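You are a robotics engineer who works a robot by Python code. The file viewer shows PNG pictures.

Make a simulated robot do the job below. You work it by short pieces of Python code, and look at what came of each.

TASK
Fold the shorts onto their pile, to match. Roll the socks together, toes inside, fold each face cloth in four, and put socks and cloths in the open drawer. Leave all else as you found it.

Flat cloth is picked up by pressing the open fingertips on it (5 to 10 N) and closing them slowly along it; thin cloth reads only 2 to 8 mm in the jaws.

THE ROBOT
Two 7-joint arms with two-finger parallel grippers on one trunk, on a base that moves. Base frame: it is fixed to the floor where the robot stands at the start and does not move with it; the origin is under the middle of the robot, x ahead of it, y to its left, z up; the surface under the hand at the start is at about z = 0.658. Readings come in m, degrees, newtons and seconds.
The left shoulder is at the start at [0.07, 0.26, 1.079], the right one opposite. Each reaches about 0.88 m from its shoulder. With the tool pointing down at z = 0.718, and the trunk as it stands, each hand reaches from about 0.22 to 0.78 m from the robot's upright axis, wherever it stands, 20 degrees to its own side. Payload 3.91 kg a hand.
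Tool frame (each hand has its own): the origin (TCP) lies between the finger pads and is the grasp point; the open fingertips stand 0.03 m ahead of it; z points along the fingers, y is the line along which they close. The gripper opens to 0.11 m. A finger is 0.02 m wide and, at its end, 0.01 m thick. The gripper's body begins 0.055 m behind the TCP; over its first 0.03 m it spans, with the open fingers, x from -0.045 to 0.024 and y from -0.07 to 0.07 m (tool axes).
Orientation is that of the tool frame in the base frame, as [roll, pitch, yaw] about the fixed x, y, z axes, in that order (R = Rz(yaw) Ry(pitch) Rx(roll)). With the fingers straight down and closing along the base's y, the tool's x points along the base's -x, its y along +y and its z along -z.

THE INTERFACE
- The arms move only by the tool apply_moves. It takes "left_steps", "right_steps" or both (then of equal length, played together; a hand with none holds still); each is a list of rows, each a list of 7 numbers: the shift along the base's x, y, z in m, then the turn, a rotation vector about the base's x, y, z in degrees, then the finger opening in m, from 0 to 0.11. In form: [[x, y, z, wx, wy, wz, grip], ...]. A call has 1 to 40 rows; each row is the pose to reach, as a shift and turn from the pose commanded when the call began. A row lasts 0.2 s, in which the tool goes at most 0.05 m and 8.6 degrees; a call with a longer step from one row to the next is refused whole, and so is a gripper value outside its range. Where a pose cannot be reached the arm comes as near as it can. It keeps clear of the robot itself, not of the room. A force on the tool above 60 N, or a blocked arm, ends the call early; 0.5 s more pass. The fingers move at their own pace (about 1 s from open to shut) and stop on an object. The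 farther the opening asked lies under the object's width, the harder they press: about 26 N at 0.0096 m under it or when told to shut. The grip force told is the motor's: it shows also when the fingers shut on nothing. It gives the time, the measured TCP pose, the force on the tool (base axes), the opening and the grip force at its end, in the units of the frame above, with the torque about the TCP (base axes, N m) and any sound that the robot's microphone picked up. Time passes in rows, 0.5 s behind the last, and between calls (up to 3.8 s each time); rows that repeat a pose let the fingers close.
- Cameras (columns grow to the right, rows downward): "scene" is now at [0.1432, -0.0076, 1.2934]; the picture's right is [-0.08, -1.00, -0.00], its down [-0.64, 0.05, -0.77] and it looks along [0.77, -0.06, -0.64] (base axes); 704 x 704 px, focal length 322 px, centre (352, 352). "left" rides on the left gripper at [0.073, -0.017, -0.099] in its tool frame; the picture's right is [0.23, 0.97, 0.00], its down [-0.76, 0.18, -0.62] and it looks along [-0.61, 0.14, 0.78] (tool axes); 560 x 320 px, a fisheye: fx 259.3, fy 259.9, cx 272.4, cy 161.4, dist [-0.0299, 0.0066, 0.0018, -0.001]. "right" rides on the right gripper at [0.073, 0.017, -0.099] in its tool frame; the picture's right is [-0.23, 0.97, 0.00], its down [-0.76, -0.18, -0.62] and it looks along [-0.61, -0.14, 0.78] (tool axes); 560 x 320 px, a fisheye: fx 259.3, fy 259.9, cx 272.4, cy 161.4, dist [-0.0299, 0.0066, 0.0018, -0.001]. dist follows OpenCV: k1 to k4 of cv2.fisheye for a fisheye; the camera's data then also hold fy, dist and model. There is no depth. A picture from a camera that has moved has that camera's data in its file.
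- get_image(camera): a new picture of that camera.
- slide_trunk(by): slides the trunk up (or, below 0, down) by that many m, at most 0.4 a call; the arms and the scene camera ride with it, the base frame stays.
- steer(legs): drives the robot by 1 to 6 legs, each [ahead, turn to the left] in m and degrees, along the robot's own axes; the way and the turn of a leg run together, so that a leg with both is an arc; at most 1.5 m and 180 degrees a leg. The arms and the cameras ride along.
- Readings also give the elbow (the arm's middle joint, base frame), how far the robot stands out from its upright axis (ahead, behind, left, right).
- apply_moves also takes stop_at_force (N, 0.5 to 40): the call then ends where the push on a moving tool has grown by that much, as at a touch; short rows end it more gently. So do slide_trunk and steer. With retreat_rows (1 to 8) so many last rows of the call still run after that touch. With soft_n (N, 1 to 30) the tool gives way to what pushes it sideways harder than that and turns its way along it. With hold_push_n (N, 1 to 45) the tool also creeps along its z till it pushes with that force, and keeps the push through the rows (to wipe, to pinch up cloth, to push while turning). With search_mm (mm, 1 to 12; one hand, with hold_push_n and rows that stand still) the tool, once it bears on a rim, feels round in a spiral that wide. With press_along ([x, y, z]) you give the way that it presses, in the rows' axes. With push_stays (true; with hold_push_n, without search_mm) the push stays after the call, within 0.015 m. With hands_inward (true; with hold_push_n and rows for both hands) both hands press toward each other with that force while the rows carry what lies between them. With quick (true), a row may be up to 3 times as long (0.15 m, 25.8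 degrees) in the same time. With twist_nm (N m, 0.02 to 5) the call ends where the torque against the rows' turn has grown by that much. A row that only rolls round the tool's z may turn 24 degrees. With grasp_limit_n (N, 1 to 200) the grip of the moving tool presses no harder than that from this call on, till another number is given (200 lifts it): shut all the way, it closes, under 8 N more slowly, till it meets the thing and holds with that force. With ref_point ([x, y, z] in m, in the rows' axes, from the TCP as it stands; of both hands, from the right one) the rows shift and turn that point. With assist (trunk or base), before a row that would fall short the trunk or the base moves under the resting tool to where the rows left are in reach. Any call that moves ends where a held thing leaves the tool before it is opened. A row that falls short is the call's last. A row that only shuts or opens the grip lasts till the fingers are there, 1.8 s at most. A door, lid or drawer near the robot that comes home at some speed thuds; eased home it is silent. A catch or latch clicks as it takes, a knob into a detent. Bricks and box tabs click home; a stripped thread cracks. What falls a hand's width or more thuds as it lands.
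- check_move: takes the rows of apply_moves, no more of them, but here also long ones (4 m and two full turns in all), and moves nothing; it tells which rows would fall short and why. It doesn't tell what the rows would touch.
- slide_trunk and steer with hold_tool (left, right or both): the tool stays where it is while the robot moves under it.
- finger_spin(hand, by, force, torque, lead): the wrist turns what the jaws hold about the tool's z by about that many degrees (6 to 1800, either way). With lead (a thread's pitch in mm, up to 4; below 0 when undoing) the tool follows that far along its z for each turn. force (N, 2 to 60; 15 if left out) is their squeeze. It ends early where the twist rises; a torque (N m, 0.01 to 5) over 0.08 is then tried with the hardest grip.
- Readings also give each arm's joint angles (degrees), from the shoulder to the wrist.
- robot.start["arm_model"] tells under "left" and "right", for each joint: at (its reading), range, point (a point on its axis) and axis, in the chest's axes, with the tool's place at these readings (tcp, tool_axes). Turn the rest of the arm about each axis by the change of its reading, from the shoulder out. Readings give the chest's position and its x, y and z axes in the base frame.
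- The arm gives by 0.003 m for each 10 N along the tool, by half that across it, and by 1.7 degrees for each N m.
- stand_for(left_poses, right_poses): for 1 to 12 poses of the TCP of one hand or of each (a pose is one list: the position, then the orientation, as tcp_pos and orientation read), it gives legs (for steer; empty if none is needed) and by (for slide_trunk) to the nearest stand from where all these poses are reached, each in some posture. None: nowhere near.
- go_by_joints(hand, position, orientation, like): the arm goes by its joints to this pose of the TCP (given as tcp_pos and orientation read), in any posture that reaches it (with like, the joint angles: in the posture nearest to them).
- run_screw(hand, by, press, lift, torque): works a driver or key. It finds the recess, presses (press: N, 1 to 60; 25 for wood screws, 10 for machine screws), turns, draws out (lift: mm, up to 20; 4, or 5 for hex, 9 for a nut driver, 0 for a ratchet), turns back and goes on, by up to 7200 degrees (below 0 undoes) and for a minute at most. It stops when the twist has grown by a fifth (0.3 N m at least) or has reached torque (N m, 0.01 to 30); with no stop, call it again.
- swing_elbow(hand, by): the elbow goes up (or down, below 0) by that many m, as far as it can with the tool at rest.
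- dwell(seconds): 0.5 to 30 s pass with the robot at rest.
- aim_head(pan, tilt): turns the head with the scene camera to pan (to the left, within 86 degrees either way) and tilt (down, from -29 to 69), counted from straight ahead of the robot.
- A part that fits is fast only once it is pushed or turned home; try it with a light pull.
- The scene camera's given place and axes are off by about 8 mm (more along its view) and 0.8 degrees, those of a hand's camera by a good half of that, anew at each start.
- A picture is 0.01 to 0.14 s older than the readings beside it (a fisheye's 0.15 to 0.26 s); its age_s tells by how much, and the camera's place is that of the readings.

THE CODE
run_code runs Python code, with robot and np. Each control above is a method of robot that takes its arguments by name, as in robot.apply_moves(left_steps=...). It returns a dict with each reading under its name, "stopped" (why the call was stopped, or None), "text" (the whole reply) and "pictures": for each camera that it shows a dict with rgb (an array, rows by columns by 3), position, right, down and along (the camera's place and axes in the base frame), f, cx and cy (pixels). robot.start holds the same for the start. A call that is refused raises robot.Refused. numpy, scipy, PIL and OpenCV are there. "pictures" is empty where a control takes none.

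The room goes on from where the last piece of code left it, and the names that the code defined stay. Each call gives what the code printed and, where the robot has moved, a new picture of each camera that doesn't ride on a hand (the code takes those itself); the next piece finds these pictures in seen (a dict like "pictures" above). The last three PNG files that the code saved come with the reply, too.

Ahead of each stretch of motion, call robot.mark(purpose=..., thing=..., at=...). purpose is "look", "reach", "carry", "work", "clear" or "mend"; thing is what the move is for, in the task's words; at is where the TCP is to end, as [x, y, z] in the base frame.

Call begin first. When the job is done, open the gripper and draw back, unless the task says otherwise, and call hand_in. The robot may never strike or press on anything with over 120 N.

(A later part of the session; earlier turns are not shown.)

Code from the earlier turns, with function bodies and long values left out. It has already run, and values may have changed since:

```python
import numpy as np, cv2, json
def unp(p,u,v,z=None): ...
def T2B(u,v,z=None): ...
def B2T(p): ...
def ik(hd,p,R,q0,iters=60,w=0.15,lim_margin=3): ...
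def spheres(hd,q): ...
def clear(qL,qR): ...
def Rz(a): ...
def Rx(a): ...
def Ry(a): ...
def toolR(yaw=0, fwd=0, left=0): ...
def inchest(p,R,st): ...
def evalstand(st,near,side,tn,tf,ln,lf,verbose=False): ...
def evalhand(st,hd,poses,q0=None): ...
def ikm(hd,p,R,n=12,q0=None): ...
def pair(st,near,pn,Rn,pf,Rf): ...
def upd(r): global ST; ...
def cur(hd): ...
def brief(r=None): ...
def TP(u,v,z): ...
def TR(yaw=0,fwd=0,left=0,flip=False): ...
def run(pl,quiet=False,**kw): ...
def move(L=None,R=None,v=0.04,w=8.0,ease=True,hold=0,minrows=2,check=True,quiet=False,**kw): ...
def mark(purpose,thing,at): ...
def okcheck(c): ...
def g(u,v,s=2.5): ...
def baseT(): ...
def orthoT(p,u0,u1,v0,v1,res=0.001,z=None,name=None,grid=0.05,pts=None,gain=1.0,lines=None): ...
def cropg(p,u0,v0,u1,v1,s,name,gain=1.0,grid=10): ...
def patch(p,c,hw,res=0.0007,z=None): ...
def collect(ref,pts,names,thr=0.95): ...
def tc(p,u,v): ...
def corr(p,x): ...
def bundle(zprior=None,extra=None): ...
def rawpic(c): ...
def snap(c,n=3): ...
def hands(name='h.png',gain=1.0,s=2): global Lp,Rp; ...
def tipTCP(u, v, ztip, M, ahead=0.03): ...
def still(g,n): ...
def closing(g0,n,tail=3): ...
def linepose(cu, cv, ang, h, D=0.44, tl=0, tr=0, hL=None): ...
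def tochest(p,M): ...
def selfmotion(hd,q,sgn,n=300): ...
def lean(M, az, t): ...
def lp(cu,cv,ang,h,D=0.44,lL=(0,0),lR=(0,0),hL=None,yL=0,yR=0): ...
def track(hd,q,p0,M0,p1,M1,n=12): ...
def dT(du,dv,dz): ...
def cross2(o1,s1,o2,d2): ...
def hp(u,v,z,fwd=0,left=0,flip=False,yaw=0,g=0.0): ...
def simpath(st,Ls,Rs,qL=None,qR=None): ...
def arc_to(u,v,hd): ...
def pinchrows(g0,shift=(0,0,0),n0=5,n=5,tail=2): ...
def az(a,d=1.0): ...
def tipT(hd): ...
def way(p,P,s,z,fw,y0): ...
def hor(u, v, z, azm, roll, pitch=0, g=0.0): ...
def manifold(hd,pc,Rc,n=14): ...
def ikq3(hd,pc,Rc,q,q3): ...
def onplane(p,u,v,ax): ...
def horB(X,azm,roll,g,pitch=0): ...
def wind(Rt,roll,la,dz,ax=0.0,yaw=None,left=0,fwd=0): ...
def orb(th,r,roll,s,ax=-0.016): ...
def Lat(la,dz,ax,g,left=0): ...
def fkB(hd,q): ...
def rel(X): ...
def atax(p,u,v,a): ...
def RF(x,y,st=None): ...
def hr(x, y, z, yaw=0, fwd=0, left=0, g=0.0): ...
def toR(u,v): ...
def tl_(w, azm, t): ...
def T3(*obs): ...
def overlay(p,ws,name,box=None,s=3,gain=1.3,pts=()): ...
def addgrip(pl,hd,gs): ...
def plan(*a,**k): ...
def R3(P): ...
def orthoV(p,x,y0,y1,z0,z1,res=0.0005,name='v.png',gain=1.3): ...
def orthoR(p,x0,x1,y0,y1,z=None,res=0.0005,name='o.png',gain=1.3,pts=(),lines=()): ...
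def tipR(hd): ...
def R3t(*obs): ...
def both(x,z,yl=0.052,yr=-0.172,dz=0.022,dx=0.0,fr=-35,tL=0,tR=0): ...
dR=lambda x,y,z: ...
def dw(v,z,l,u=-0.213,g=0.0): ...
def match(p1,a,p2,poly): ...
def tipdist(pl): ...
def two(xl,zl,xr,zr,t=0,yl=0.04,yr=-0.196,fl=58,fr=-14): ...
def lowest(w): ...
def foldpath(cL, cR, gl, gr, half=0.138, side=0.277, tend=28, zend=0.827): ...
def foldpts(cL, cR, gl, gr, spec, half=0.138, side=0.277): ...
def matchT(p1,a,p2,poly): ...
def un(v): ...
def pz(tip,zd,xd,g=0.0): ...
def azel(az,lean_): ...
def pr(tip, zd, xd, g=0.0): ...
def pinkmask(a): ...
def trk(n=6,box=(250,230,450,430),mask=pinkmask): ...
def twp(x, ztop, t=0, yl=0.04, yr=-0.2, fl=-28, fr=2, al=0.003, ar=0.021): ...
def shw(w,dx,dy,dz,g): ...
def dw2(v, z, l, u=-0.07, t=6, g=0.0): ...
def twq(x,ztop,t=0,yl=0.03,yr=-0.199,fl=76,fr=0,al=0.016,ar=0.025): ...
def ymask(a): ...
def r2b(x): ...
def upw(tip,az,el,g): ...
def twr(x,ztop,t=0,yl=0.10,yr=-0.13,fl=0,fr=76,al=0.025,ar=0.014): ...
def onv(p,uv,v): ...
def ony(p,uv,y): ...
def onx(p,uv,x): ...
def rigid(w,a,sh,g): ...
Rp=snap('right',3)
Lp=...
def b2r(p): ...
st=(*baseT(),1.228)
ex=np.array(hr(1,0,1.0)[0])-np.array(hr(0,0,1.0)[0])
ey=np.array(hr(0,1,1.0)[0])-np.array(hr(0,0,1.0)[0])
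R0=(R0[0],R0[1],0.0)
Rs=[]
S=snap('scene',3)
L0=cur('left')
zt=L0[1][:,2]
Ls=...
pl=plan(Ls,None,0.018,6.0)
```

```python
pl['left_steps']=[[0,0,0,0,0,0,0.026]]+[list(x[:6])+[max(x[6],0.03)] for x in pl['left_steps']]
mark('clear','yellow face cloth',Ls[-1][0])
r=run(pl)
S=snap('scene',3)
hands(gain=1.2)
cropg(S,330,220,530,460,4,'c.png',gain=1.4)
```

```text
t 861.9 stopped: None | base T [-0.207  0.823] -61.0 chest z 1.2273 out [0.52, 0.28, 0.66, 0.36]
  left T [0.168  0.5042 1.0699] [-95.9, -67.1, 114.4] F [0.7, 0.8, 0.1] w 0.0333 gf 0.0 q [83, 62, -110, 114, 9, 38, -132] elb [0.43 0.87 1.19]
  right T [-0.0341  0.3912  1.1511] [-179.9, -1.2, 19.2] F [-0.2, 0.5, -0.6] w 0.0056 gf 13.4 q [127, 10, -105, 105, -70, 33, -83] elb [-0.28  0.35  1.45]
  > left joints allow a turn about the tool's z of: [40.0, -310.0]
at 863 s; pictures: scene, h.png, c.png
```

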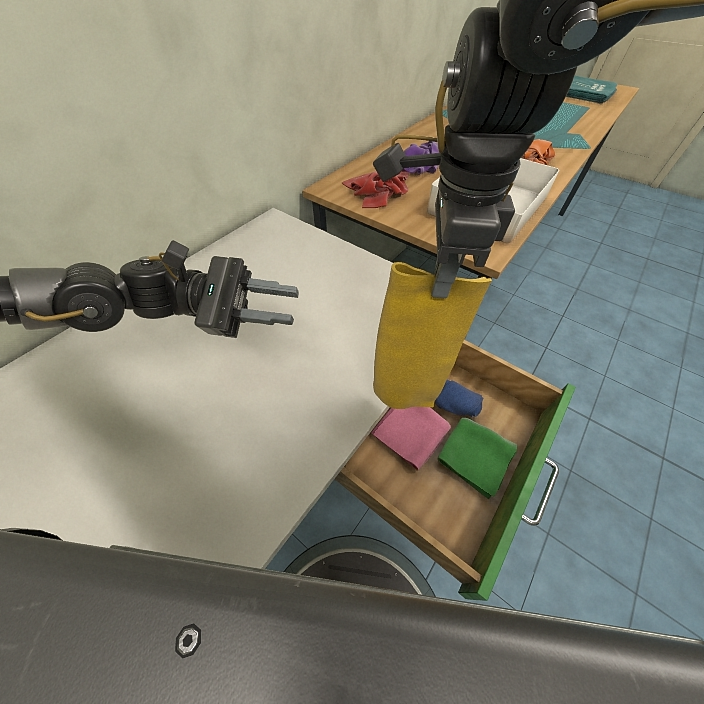

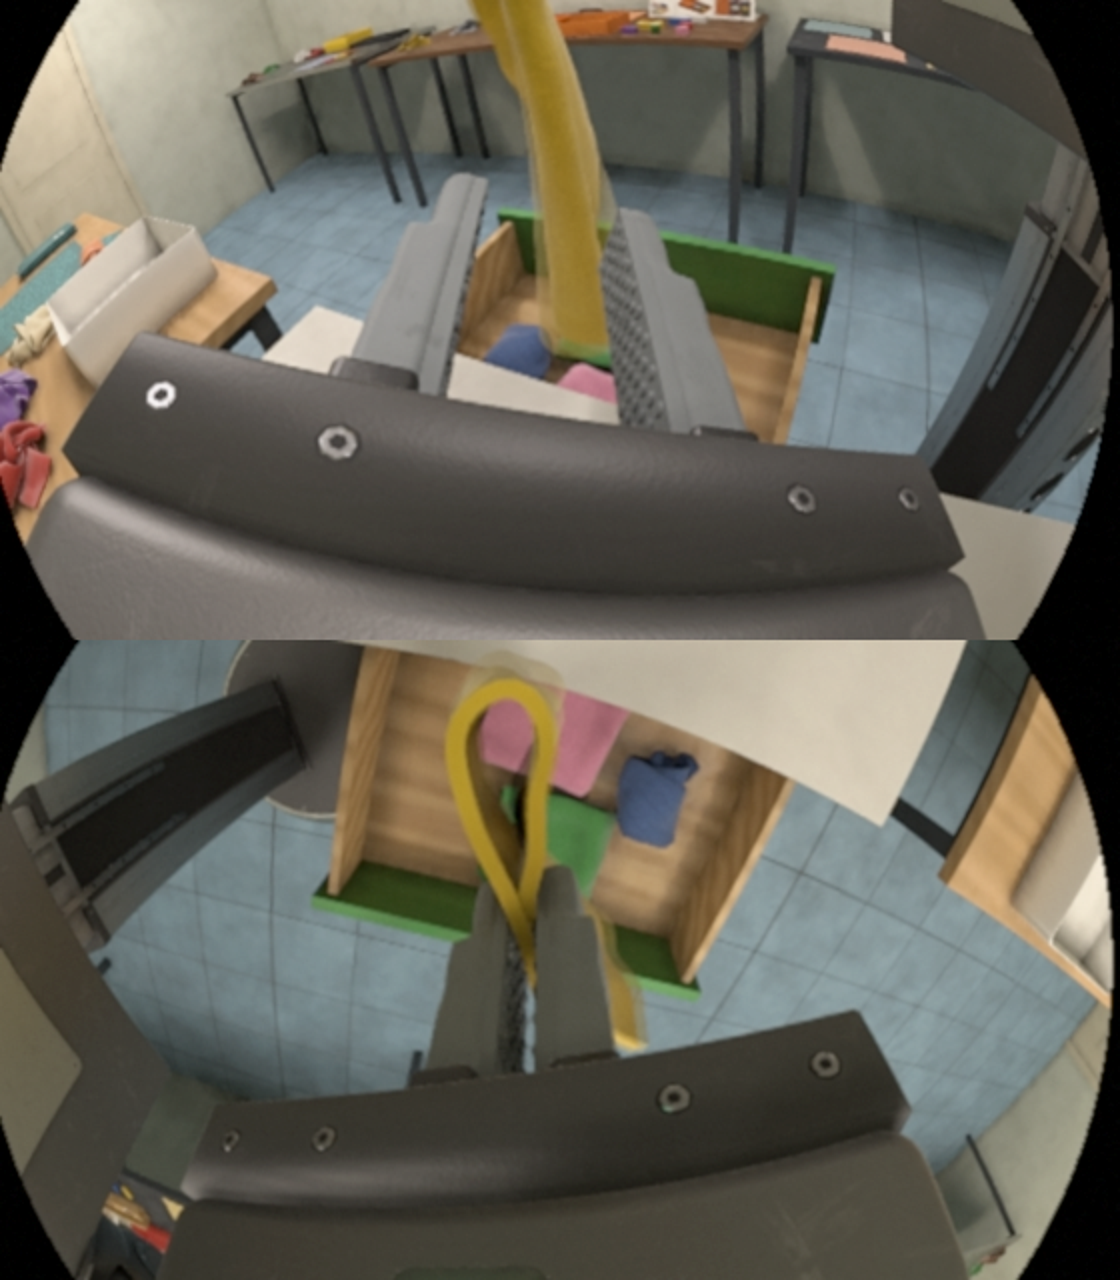

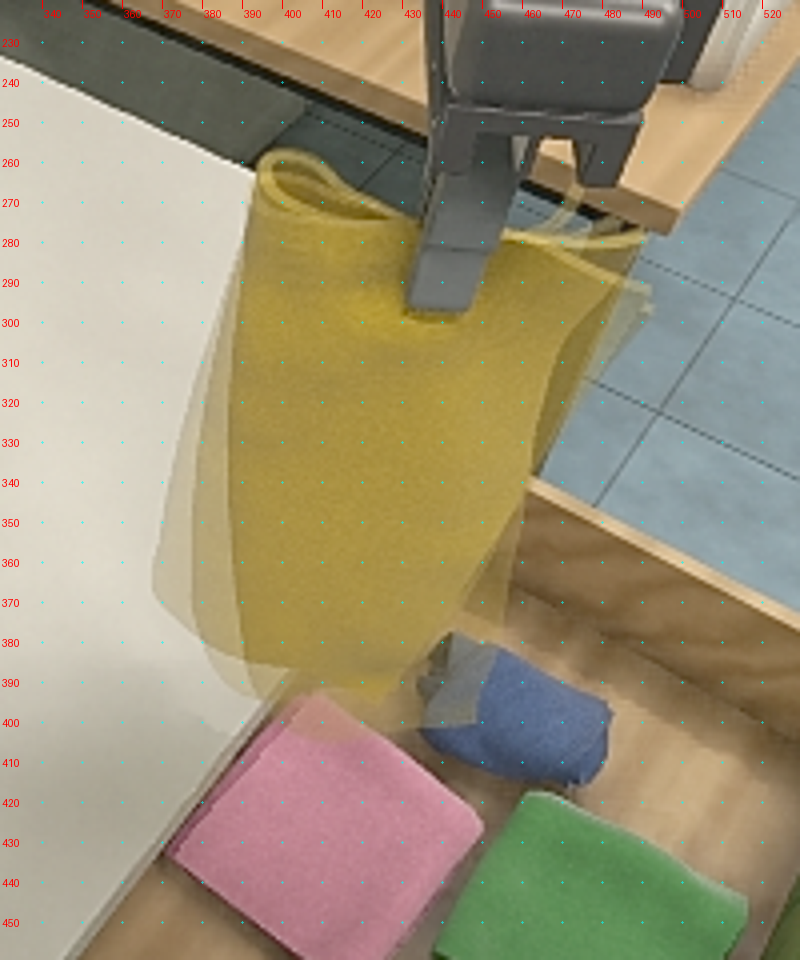

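```python
S=snap('scene',2)
hands(gain=1.2)
cropg(S,350,240,510,420,5,'c.png',gain=1.4)
```

```text
at 867 s; pictures: h.png, c.png
```

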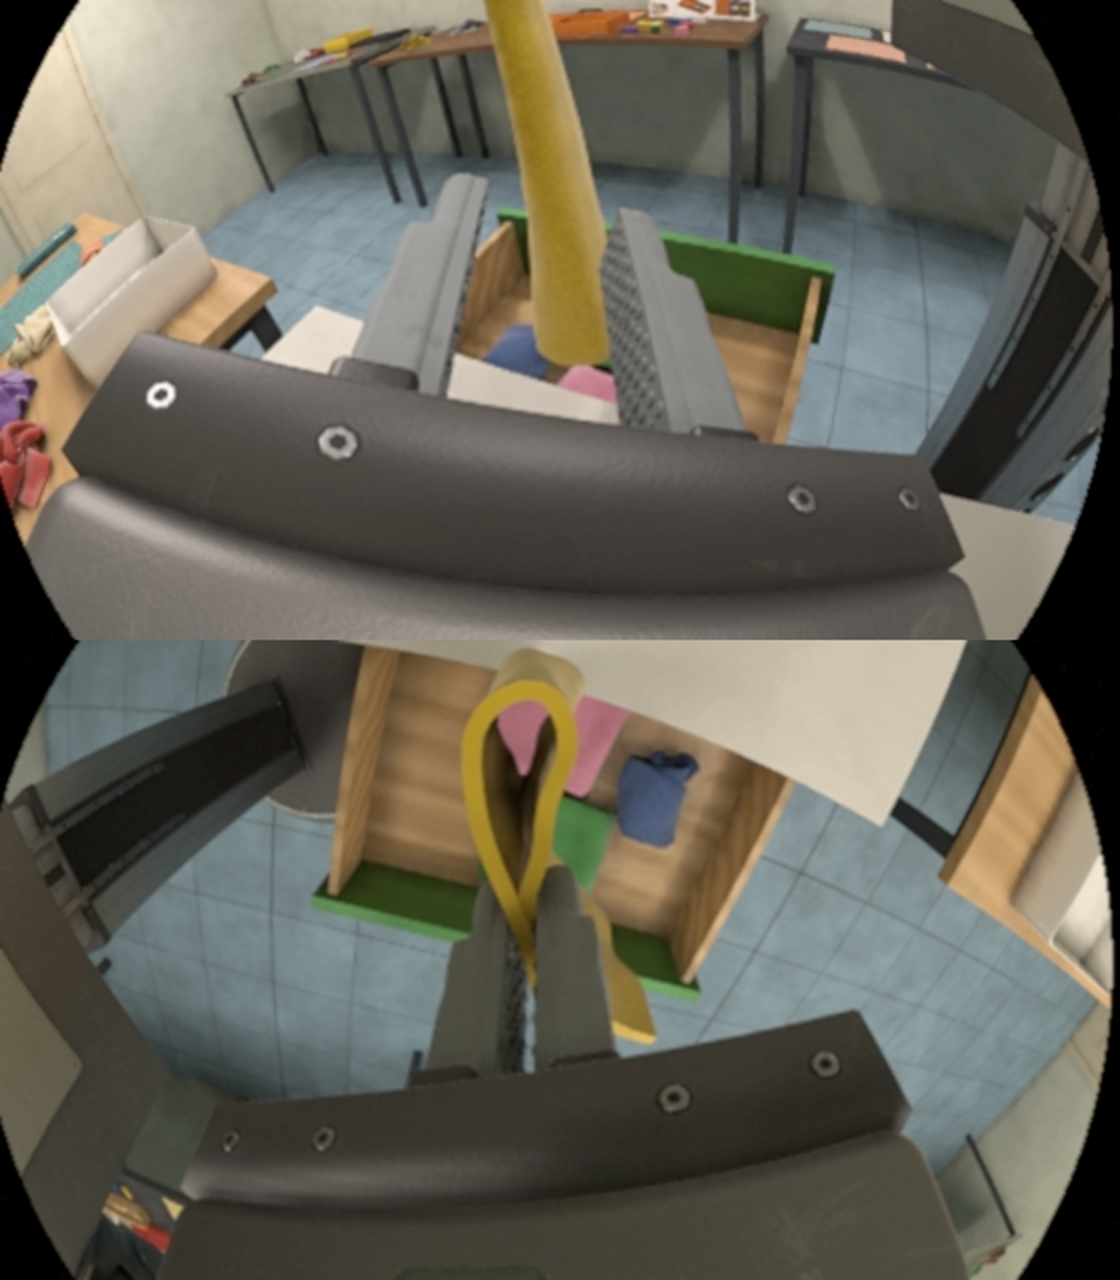

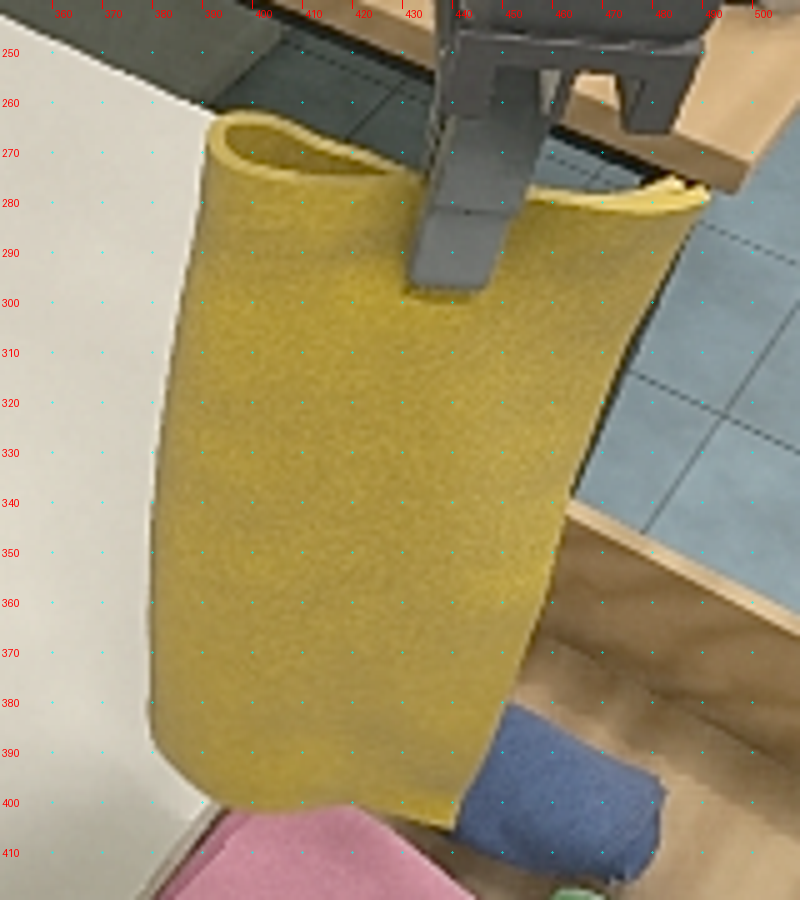

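```python
for uv in [(380,388),(400,402),(441,405),(392,266),(490,278)]:
    print(uv,np.round(onx(S,uv,0.46),3))
Rs=[dw(0.375,1.10,0,u=-0.15),dw(0.365,0.96,0,u=-0.215),dw(0.43,0.905,8,u=-0.215),dw(0.50,0.865,15,u=-0.215),dw(0.545,0.822,20,u=-0.215),dw(0.555,0.785,25,u=-0.215),dw(0.54,0.757,30,u=-0.215),dw(0.51,0.738,33,u=-0.215),dw(0.482,0.713,35,u=-0.215),dw(0.451,0.69,35,u=-0.215)]
L0=cur('left')
simpath(st,[L0]*len(Rs),Rs,[83,62,-110,114,9,38,-132],[127,10,-105,105,-70,33,-83])
for w in Rs[-5:]: print(lowest(w))
```

```text
(380, 388) [0.46  0.001 0.858]
(400, 402) [ 0.46  -0.044  0.81 ]
(441, 405) [ 0.46  -0.127  0.818]
(392, 266) [0.46  0.006 1.156]
(490, 278) [ 0.46  -0.115  1.15 ]
 l [83, 62, -110, 114, 9, 38, -132] e0.000/0 d0.432 elb[0.43 0.87 1.19] r [126, 26, -104, 125, -74, 28, -53] e0.000/0 d0.373 elb[-0.38  0.32  1.43] [0.273 0.188]
 l [83, 62, -110, 114, 9, 38, -132] e0.000/0 d0.432 elb[0.43 0.87 1.19] r [110, 35, -113, 134, -71, 5, -54] e0.000/0 d0.332 elb[-0.42  0.27  1.33] [0.293 0.184]
 l [83, 62, -110, 114, 9, 38, -132] e0.000/0 d0.432 elb[0.43 0.87 1.19] r [101, 32, -114, 137, -66, -1, -49] e0.000/0 d0.319 elb[-0.39  0.26  1.28] [0.278 0.14 ]
 l [83, 62, -110, 114, 9, 38, -132] e0.000/0 d0.432 elb[0.43 0.87 1.19] r [92, 28, -115, 140, -62, -7, -44] e0.000/0 d0.307 elb[-0.36  0.26  1.23] [0.273 0.092]
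 l [83, 62, -110, 114, 9, 38, -132] e0.000/0 d0.432 elb[0.43 0.87 1.19] r [82, 25, -117, 137, -59, -12, -46] e0.000/0 d0.319 elb[-0.35  0.26  1.17] [0.284 0.061]
 l [83, 62, -110, 114, 9, 38, -132] e0.000/0 d0.432 elb[0.43 0.87 1.19] r [76, 27, -117, 130, -55, -11, -57] e0.000/0 d0.352 elb[-0.37  0.27  1.13] [0.301 0.062]
 l [83, 62, -110, 114, 9, 38, -132] e0.000/0 d0.432 elb[0.43 0.87 1.19] r [73, 30, -118, 121, -52, -3, -68] e0.000/0 d0.395 elb[-0.39  0.27  1.11] [0.319 0.084]
 l [83, 62, -110, 114, 9, 38, -132] e0.000/0 d0.432 elb[0.43 0.87 1.19] r [72, 32, -118, 112, -51, 5, -77] e0.000/0 d0.434 elb[-0.4   0.28  1.11] [0.336 0.116]
 l [83, 62, -110, 114, 9, 38, -132] e0.000/0 d0.432 elb[0.43 0.87 1.19] r [71, 31, -119, 102, -50, 11, -84] e0.000/0 d0.475 elb[-0.4   0.28  1.1 ] [0.357 0.144]
 l [83, 62, -110, 114, 9, 38, -132] e0.000/0 d0.432 elb[0.43 0.87 1.19] r [70, 30, -121, 93, -50, 16, -90] e0.000/0 d0.509 elb[-0.39  0.28  1.1 ] [0.372 0.172]
(array([ 0.329, -0.164,  0.832]), np.float64(0.832))
(array([ 0.346, -0.173,  0.796]), np.float64(0.796))
(array([ 0.374, -0.189,  0.771]), np.float64(0.771))
(array([ 0.399, -0.203,  0.742]), np.float64(0.742))
(array([ 0.426, -0.218,  0.719]), np.float64(0.719))
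at 867 s; pictures: none, as the robot has not moved
```

```python
pl=plan(None,Rs,0.04,8.0)
print(len(pl['right_steps']))
c=robot.check_move(**pl); print(c['text'][:900])
```

```text
20
every row is in reach
at 867 s; pictures: scene
```

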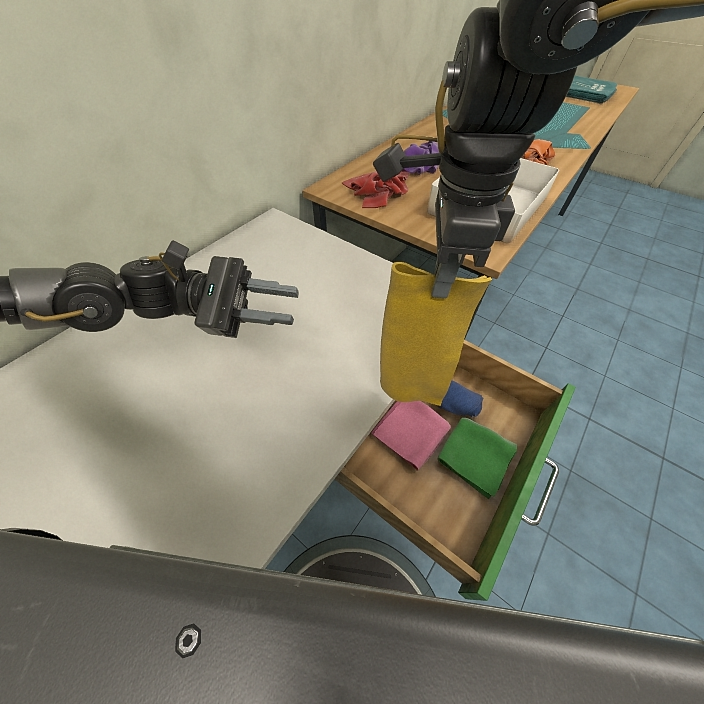

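```python
W=[dw(0.38,1.09,0,u=-0.16),dw(0.372,1.02,0,u=-0.205),dw(0.372,0.955,0,u=-0.215)]
mark('carry','yellow face cloth',W[-1][0])
r=move(R=W,v=0.018,w=4.0)
```

```text
t 871.5 stopped: None | base T [-0.207  0.823] -61.0 chest z 1.2273 out [0.52, 0.28, 0.66, 0.52]
  left T [0.1678 0.5044 1.07  ] [-95.9, -67.1, 114.3] F [0.8, 0.9, 0.1] w 0.0333 gf 0.1 q [84, 62, -112, 114, 10, 38, -132] elb [0.43 0.87 1.2 ]
  right T [-0.215   0.3726  0.9853] [179.6, 0.1, -9.7] F [-0.2, 0.4, -0.4] w 0.0056 gf 13.9 q [112, 33, -117, 136, -67, 3, -52] elb [-0.41  0.27  1.34]
  > right joints allow a turn about the tool's z of: [220.0, -120.0]
at 872 s; pictures: scene
```

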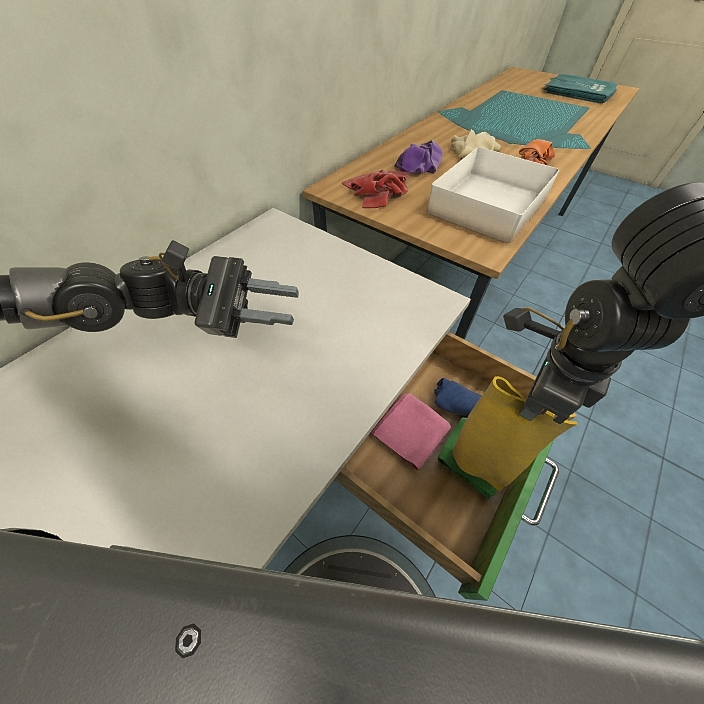

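```python
S=snap('scene',2)
hands(gain=1.2)
cropg(S,410,330,610,560,4,'c.png',gain=1.4)
```

```text
at 872 s; pictures: h.png, c.png
```

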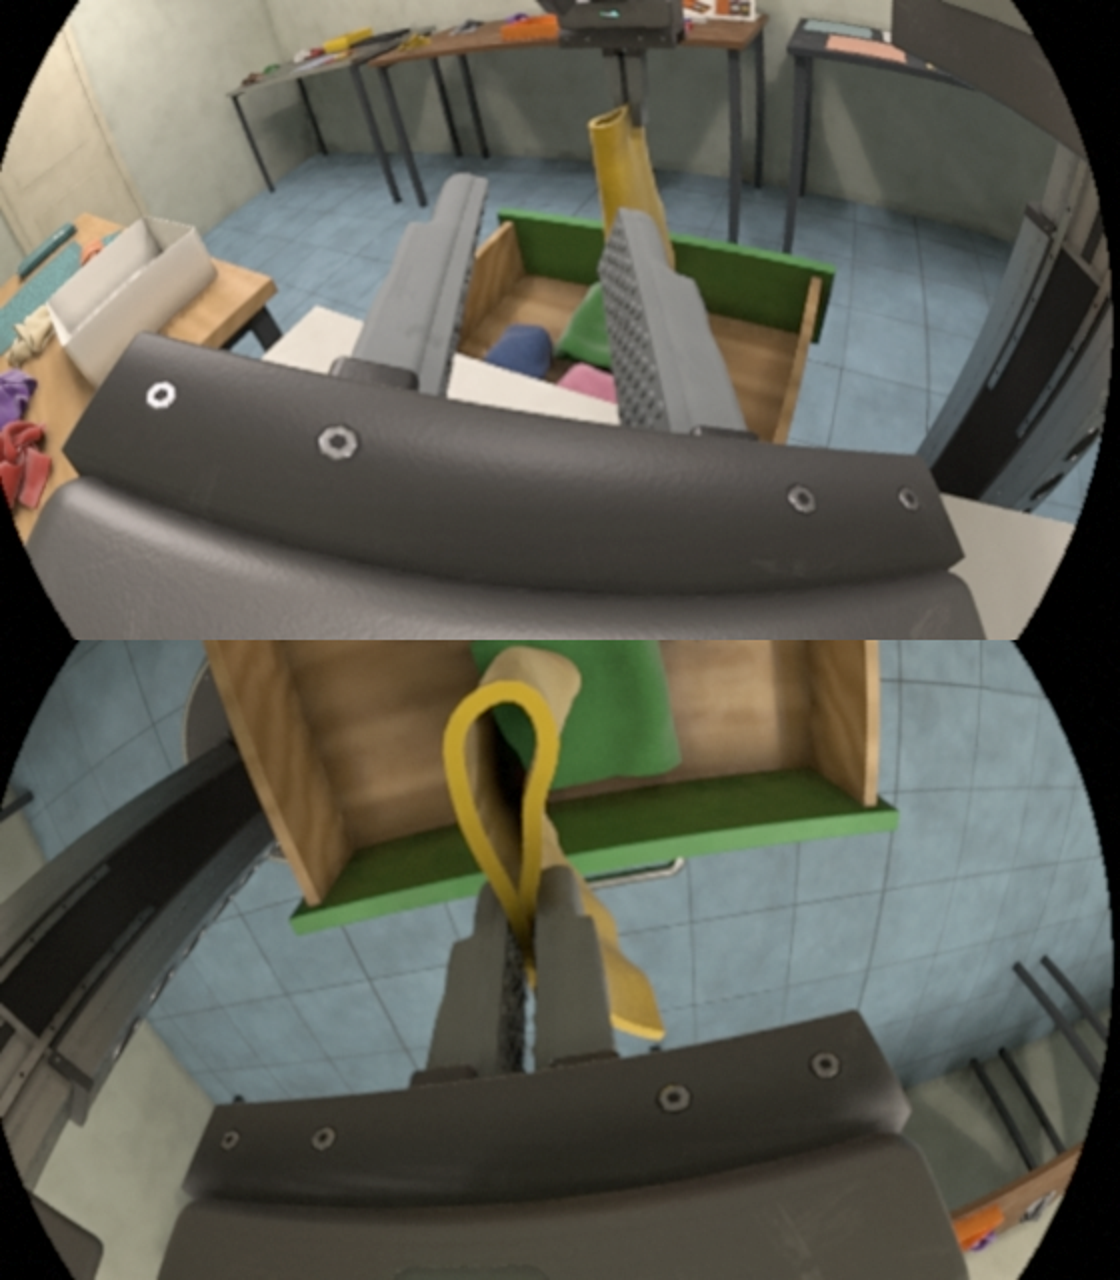

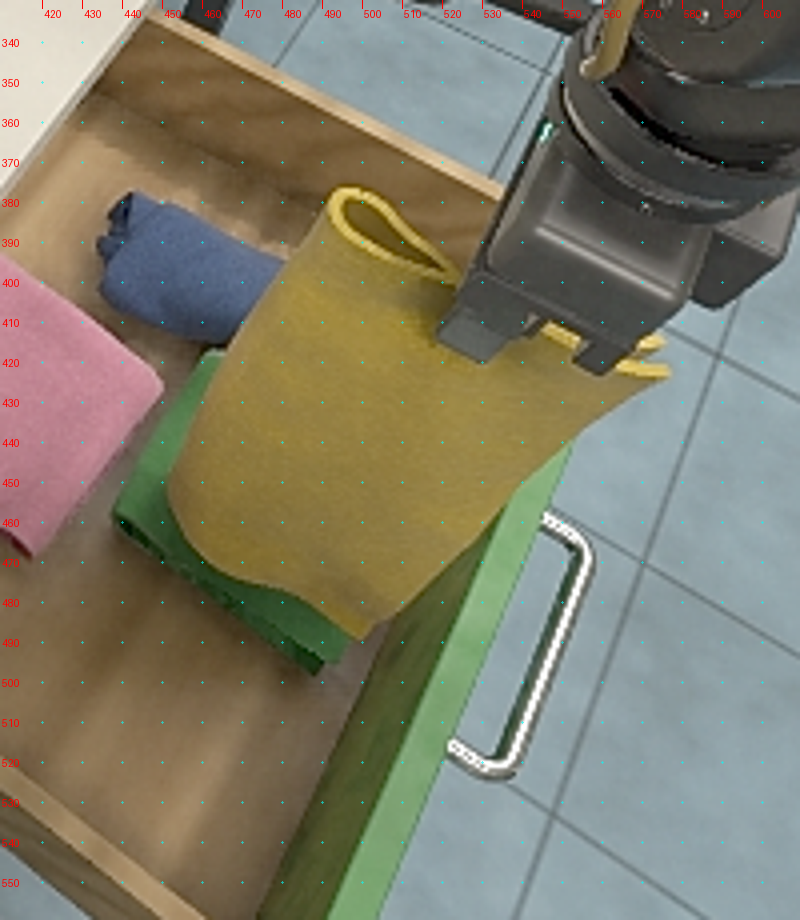

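```python
for uv in [(499.5,489),(483,477),(468,474),(452,455)]:
    print(uv,[np.round(B2T(unp(S,*uv,z=z)),3) for z in (0.70,0.71)])
orthoT(S,-0.32,-0.06,0.26,0.60,res=0.0004,z=0.705,name='o.png',gain=1.5)
```

```text
(499.5, 489) [array([-0.277,  0.393,  0.7  ]), array([-0.275,  0.397,  0.71 ])]
(483, 477) [array([-0.239,  0.39 ,  0.7  ]), array([-0.238,  0.395,  0.71 ])]
(468, 474) [array([-0.211,  0.403,  0.7  ]), array([-0.21 ,  0.408,  0.71 ])]
(452, 455) [array([-0.165,  0.386,  0.7  ]), array([-0.164,  0.391,  0.71 ])]
at 872 s; pictures: o.png
```

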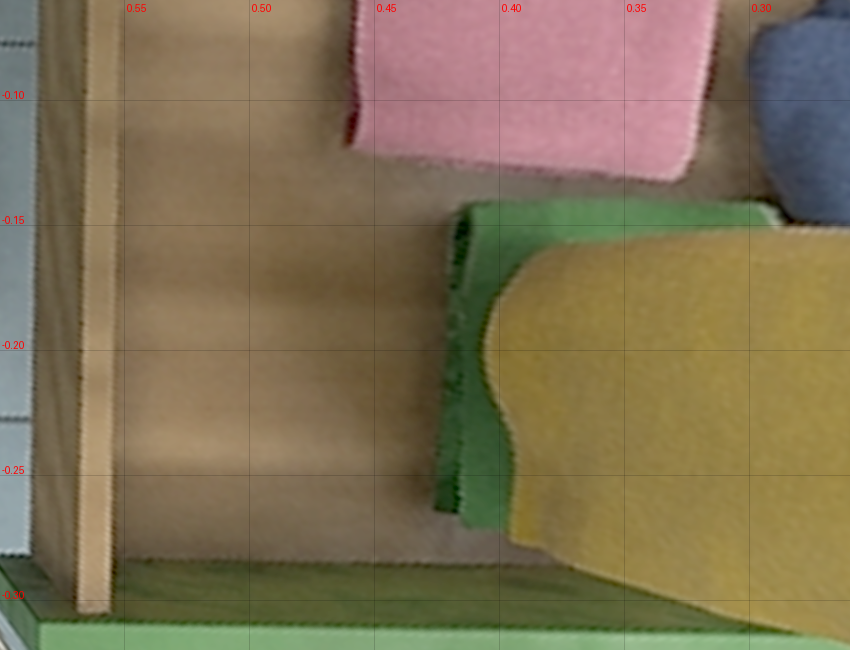

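```python
W=[dw(0.39,0.929,1,u=-0.214),dw(0.44,0.914,4,u=-0.214),dw(0.49,0.891,8,u=-0.214),dw(0.53,0.86,11,u=-0.214)]
mark('work','yellow face cloth',W[-1][0])
r=move(R=W,v=0.015,w=4.0)
S=snap('scene',2)
hands(gain=1.2)
cropg(S,410,400,610,630,4,'c.png',gain=1.6)
```

```text
t 875.4 stopped: None | base T [-0.207  0.823] -61.0 chest z 1.2278 out [0.52, 0.28, 0.66, 0.34]
  left T [0.1678 0.5043 1.07  ] [-95.9, -67.1, 114.3] F [1.0, 0.8, 0.1] w 0.0333 gf 0.1 q [84, 62, -112, 114, 10, 38, -132] elb [0.43 0.87 1.2 ]
  right T [-0.2136  0.5238  0.8894] [-168.5, 0.2, -9.9] F [-0.2, 0.2, -0.4] w 0.0056 gf 13.4 q [109, 4, -146, 144, -27, -19, -38] elb [-0.23  0.31  1.32]
  > right joints allow a turn about the tool's z of: [210.0, -130.0]
at 876 s; pictures: scene, h.png, c.png
```

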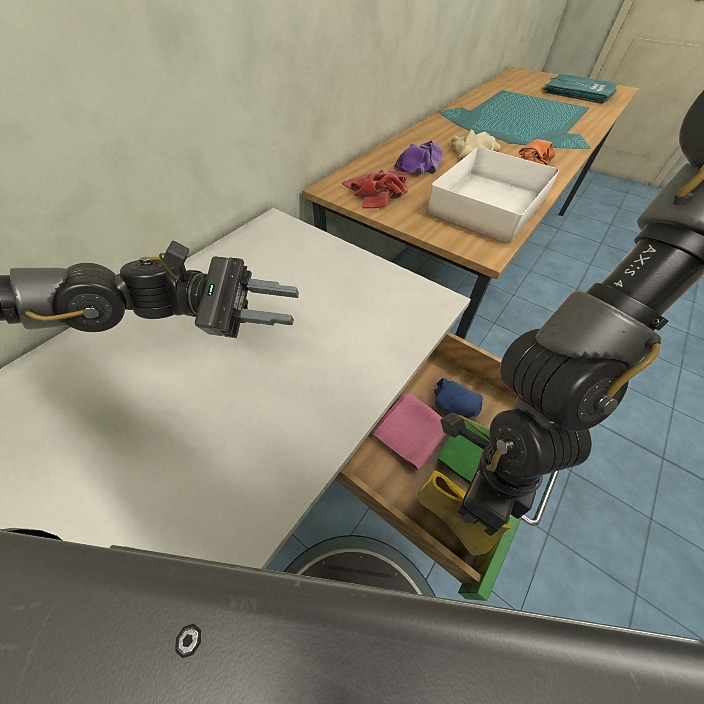

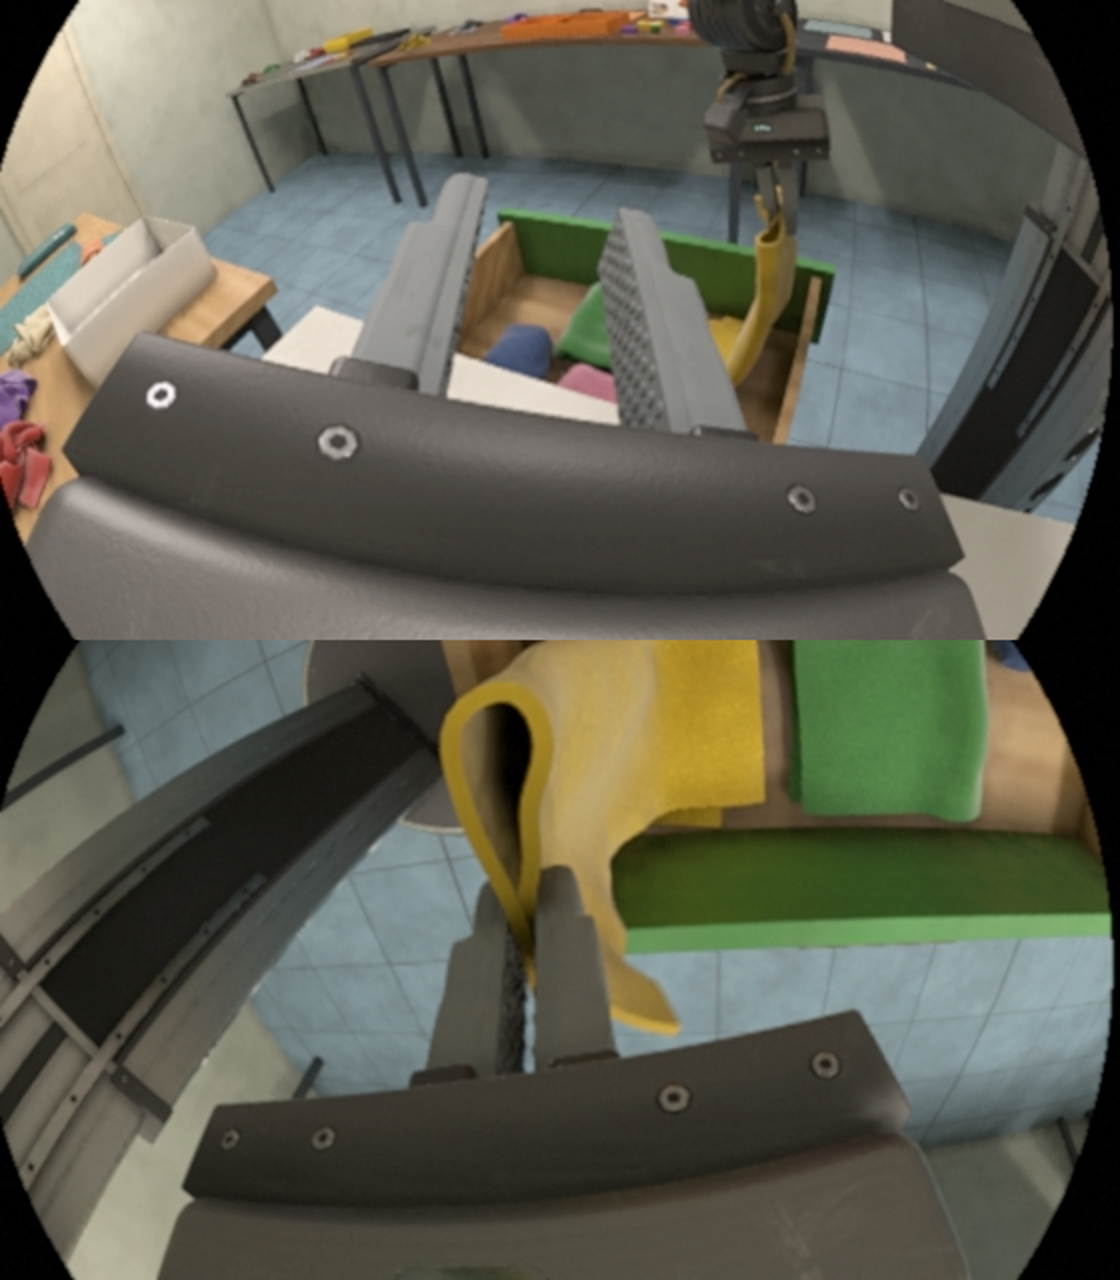

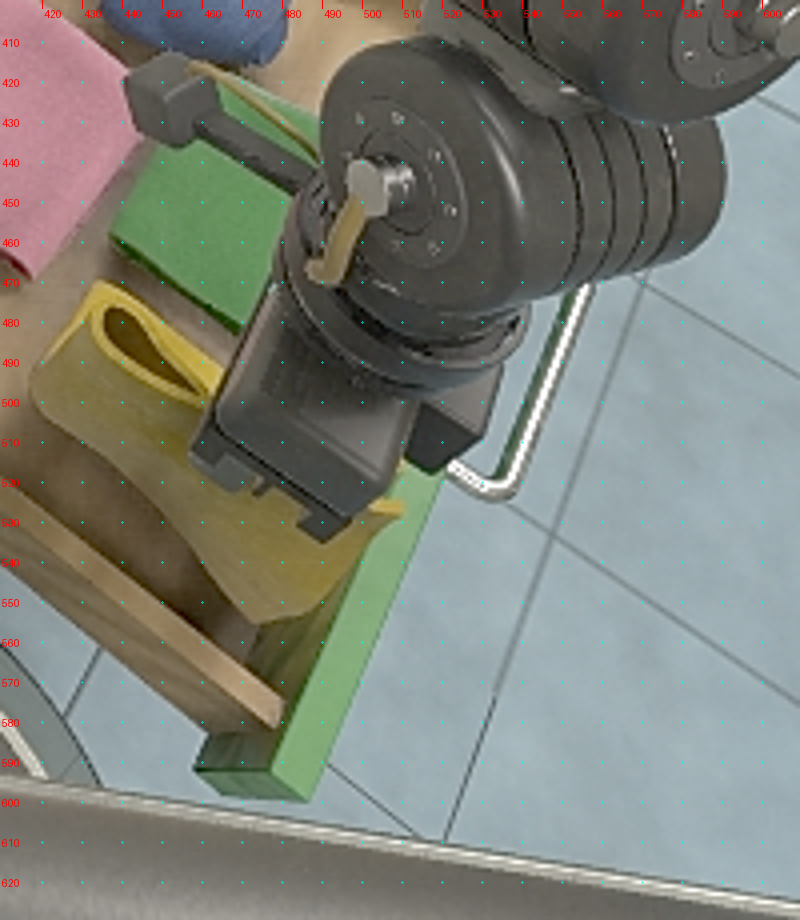

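```python
orthoT(Rp,-0.32,-0.10,0.34,0.58,res=0.0003,z=0.664,name='o.png',gain=1.2,grid=0.02)
cropg(Lp,330,90,430,210,8,'c2.png',gain=1.5)
```

```text
at 876 s; pictures: o.png, c2.png
```

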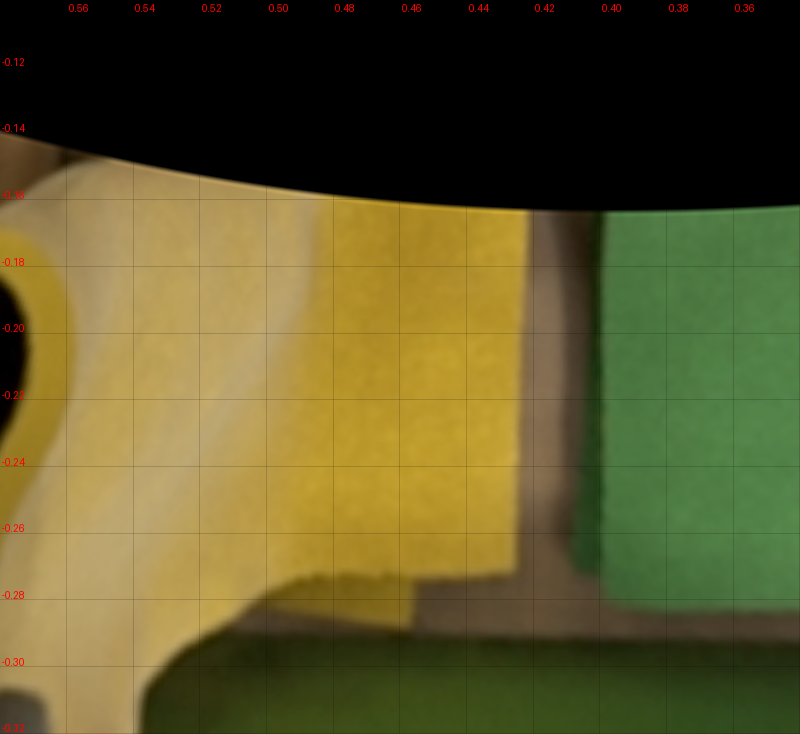

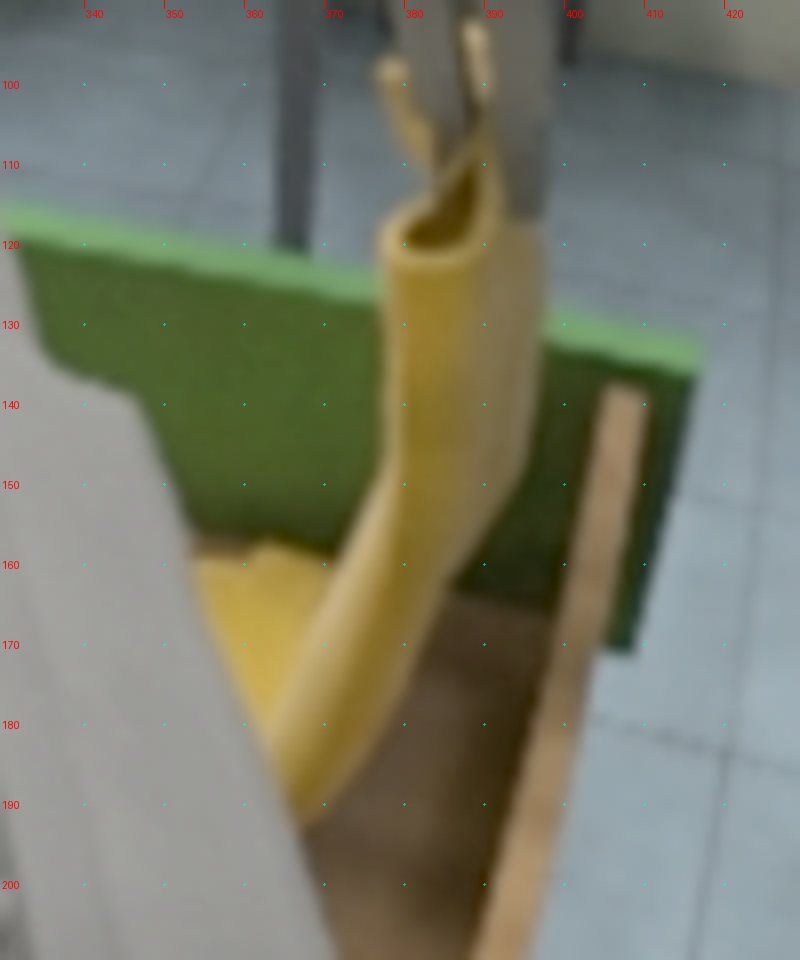

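```python
U=-0.21
A=[dw(0.50,0.90,5,u=-0.213),dw(0.44,0.945,0,u=-0.212),dw(0.37,0.958,0,u=U),dw(0.315,0.95,0,u=U)]
for ln in (-10,0,10):
    B=[dw(0.33,0.926,0,u=U),dw(0.375,0.885,ln*0.4,u=U),dw(0.425,0.84,ln*0.8,u=U),dw(0.475,0.81,ln,u=U),dw(0.525,0.796,ln,u=U),dw(0.585,0.79,ln,u=U)]
    pl=plan(None,A+B,0.045,8.0)
    c=robot.check_move(**pl); print(ln,len(pl['right_steps']),c['text'][:700])
simpath(st,[L0]*6,[dw(0.585,0.79,l,u=U) for l in (20,10,0,-10,-20,-30)],[83,62,-110,114,9,38,-132],[109,4,-146,144,-27,-19,-38])
```

```text
-10 16 right hand would fall short: row 1, 2, 3, 4, 16 (row 1: joint 3, 4 at its end (1 is at the shoulder); short by 0.015 m and 2.0 degrees; the last pose is in reach with the trunk moved by 0.05 m; with assist the robot looks for a place from which the rows are in reach)
0 16 right hand would fall short: row 1, 2, 3, 4 (row 1: joint 3, 4 at its end (1 is at the shoulder); short by 0.015 m and 2.0 degrees; another posture of the arm reaches the last pose; with assist the robot looks for a place from which the rows are in reach)
10 16 right hand would fall short: row 1, 2, 3, 4 (row 1: joint 3, 4 at its end (1 is at the shoulder); short by 0.015 m and 2.0 degrees; another posture of the arm reaches the last pose; with assist the robot looks for a place from which the rows are in reach)
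 l [83, 62, -110, 114, 9, 38, -132] e0.000/0 d0.432 elb[0.43 0.87 1.19] r [91, 6, -144, 135, -28, -21, -45] e0.000/0 d0.325 elb[-0.24  0.29  1.21] [0.28  0.029]
 l [83, 62, -110, 114, 9, 38, -132] e0.000/0 d0.432 elb[0.43 0.87 1.19] r [92, -5, -144, 139, -36, -32, -28] e0.000/0 d0.306 elb[-0.17  0.33  1.21] [0.26 0.01]
 l [83, 62, -110, 114, 9, 38, -132] e0.000/0 d0.432 elb[0.43 0.87 1.19] r [91, -20, -144, 141, -48, -37, -6] e0.003/1 d0.299 elb[-0.1   0.4   1.21] [ 0.231 -0.005]
 l [83, 62, -110, 114, 9, 38, -132] e0.000/0 d0.432 elb[0.43 0.87 1.19] r [88, -20, -144, 141, -54, -40, -2] e0.014/8 d0.300 elb[-0.1   0.4   1.19] [ 0.228 -0.006]
 l [83, 62, -110, 114, 9, 38, -132] e0.000/0 d0.432 elb[0.43 0.87 1.19] r [84, -20, -144, 141, -63, -44, 4] e0.027/15 d0.301 elb[-0.11  0.41  1.16] [ 0.223 -0.007]
 l [83, 62, -110, 114, 9, 38, -132] e0.000/0 d0.432 elb[0.43 0.87 1.19] r [75, -20, -144, 141, -81, -48, 16] e0.043/21 d0.305 elb[-0.11  0.42  1.12] [ 0.214 -0.011]
at 876 s; pictures: scene
```

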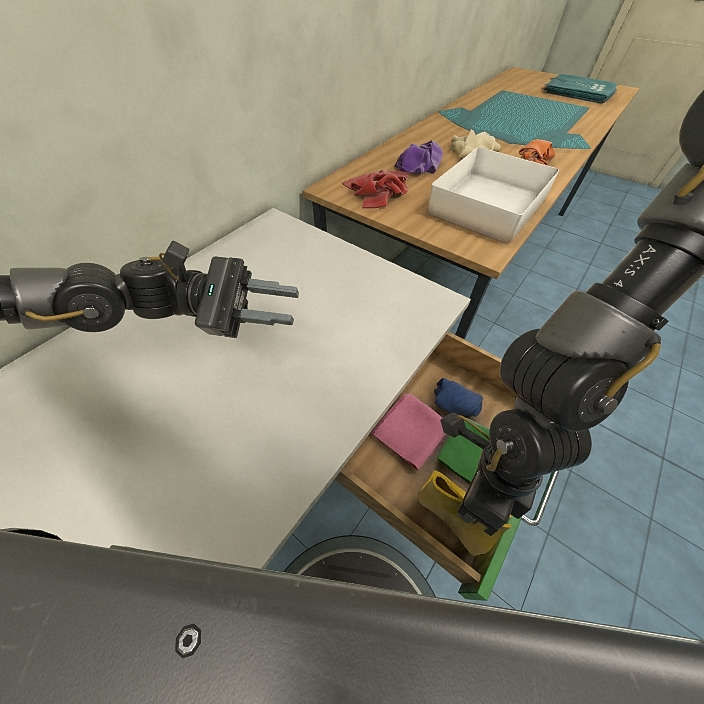

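```python
st2=(*baseT(),1.308)
L1=(L0[0]+np.array([0,0,0.08]),L0[1],0.033)
ln=0
B=[dw(0.33,0.926,0,u=U),dw(0.375,0.885,ln*0.4,u=U),dw(0.425,0.84,ln*0.8,u=U),dw(0.475,0.81,ln,u=U),dw(0.525,0.796,ln,u=U),dw(0.585,0.79,ln,u=U)]
C=[dw(0.555,0.783,18,u=U),dw(0.54,0.757,28,u=U),dw(0.51,0.738,33,u=U),dw(0.482,0.713,35,u=U),dw(0.451,0.69,35,u=U)]
P=[dw(0.53,0.94,11,u=-0.214)]+A[1:]+B+C
simpath(st2,[L1]*len(P),P,[83,62,-110,114,9,38,-132],[109,4,-146,144,-27,-19,-38])
```

```text
l [83, 62, -110, 114, 9, 38, -132] e0.000/0 d0.432 elb[0.43 0.87 1.27] r [108, 5, -144, 141, -30, -14, -39] e0.006/3 d0.297 elb[-0.24  0.31  1.4 ] [0.264 0.067]
 l [83, 62, -110, 114, 9, 38, -132] e0.000/0 d0.432 elb[0.43 0.87 1.27] r [111, 11, -144, 139, -39, -18, -42] e0.000/0 d0.307 elb[-0.27  0.3   1.42] [0.274 0.118]
 l [83, 62, -110, 114, 9, 38, -132] e0.000/0 d0.432 elb[0.43 0.87 1.27] r [114, 20, -144, 130, -41, -7, -56] e0.000/0 d0.352 elb[-0.34  0.28  1.43] [0.291 0.181]
 l [83, 62, -110, 114, 9, 38, -132] e0.000/0 d0.432 elb[0.43 0.87 1.27] r [113, 25, -144, 120, -42, -1, -66] e0.000/0 d0.398 elb[-0.36  0.28  1.42] [0.317 0.22 ]
 l [83, 62, -110, 114, 9, 38, -132] e0.000/0 d0.432 elb[0.43 0.87 1.27] r [109, 24, -144, 121, -42, -6, -65] e0.000/0 d0.395 elb[-0.35  0.27  1.4 ] [0.315 0.218]
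 l [83, 62, -110, 114, 9, 38, -132] e0.000/0 d0.432 elb[0.43 0.87 1.27] r [102, 20, -144, 124, -41, -15, -59] e0.000/0 d0.382 elb[-0.32  0.27  1.36] [0.308 0.177]
 l [83, 62, -110, 114, 9, 38, -132] e0.000/0 d0.432 elb[0.43 0.87 1.27] r [93, 15, -144, 125, -41, -24, -54] e0.000/0 d0.377 elb[-0.29  0.27  1.3 ] [0.294 0.132]
 l [83, 62, -110, 114, 9, 38, -132] e0.000/0 d0.432 elb[0.43 0.87 1.27] r [86, 9, -144, 125, -43, -32, -46] e0.000/0 d0.374 elb[-0.25  0.29  1.26] [0.278 0.089]
 l [83, 62, -110, 114, 9, 38, -132] e0.000/0 d0.432 elb[0.43 0.87 1.27] r [81, 1, -144, 127, -47, -38, -36] e0.000/0 d0.366 elb[-0.21  0.32  1.22] [0.266 0.045]
 l [83, 62, -110, 114, 9, 38, -132] e0.000/0 d0.432 elb[0.43 0.87 1.27] r [75, -9, -144, 129, -54, -42, -20] e0.000/0 d0.358 elb[-0.16  0.37  1.19] [ 0.256 -0.007]
 l [83, 62, -110, 114, 9, 38, -132] e0.000/0 d0.432 elb[0.43 0.87 1.27] r [77, 14, -139, 120, -35, -20, -59] e0.000/0 d0.398 elb[-0.29  0.29  1.2 ] [0.301 0.051]
 l [83, 62, -110, 114, 9, 38, -132] e0.000/0 d0.432 elb[0.43 0.87 1.27] r [74, 19, -139, 109, -30, -3, -71] e0.000/0 d0.451 elb[-0.33  0.28  1.19] [0.333 0.083]
 l [83, 62, -110, 114, 9, 38, -132] e0.000/0 d0.432 elb[0.43 0.87 1.27] r [73, 20, -140, 98, -29, 9, -78] e0.000/0 d0.495 elb[-0.34  0.29  1.18] [0.356 0.118]
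 l [83, 62, -110, 114, 9, 38, -132] e0.000/0 d0.432 elb[0.43 0.87 1.27] r [71, 19, -141, 88, -28, 18, -83] e0.000/0 d0.536 elb[-0.33  0.29  1.16] [0.375 0.146]
 l [83, 62, -110, 114, 9, 38, -132] e0.000/0 d0.432 elb[0.43 0.87 1.27] r [68, 18, -142, 78, -27, 25, -86] e0.000/0 d0.570 elb[-0.33  0.3   1.15] [0.392 0.174]
at 876 s; pictures: none, as the robot has not moved
```

```python
mark('mend','yellow face cloth',dw(0.53,0.94,11,u=-0.214)[0])
r=robot.slide_trunk(by=0.08); upd(r); brief(r)
A=[dw(0.46,0.947,8,u=-0.212),dw(0.38,0.956,3,u=U),dw(0.315,0.95,0,u=U)]
B=[dw(0.33,0.926,0,u=U),dw(0.375,0.885,0,u=U),dw(0.425,0.84,0,u=U),dw(0.475,0.81,0,u=U),dw(0.525,0.796,2,u=U),dw(0.585,0.79,5,u=U)]
pl=plan(None,A+B,0.045,8.0)
c=robot.check_move(**pl); print(len(pl['right_steps']),c['text'][:700])
S=snap('scene',2)
hands(gain=1.2)
```

```text
t 877.8 stopped: None | base T [-0.207  0.823] -61.0 chest z 1.3071 out [0.52, 0.28, 0.66, 0.34]
  left T [0.1682 0.5037 1.1492] [-95.9, -67.1, 114.4] F [0.7, 0.7, 0.0] w 0.0333 gf 0.0 q [84, 61, -112, 114, 11, 38, -132] elb [0.43 0.87 1.27]
  right T [-0.2134  0.5235  0.9682] [-168.5, 0.2, -9.9] F [-0.3, 0.2, -0.6] w 0.0056 gf 13.2 q [109, 4, -146, 144, -27, -19, -38] elb [-0.23  0.31  1.4 ]
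15 every row is in reach
at 879 s; pictures: scene, h.png
```

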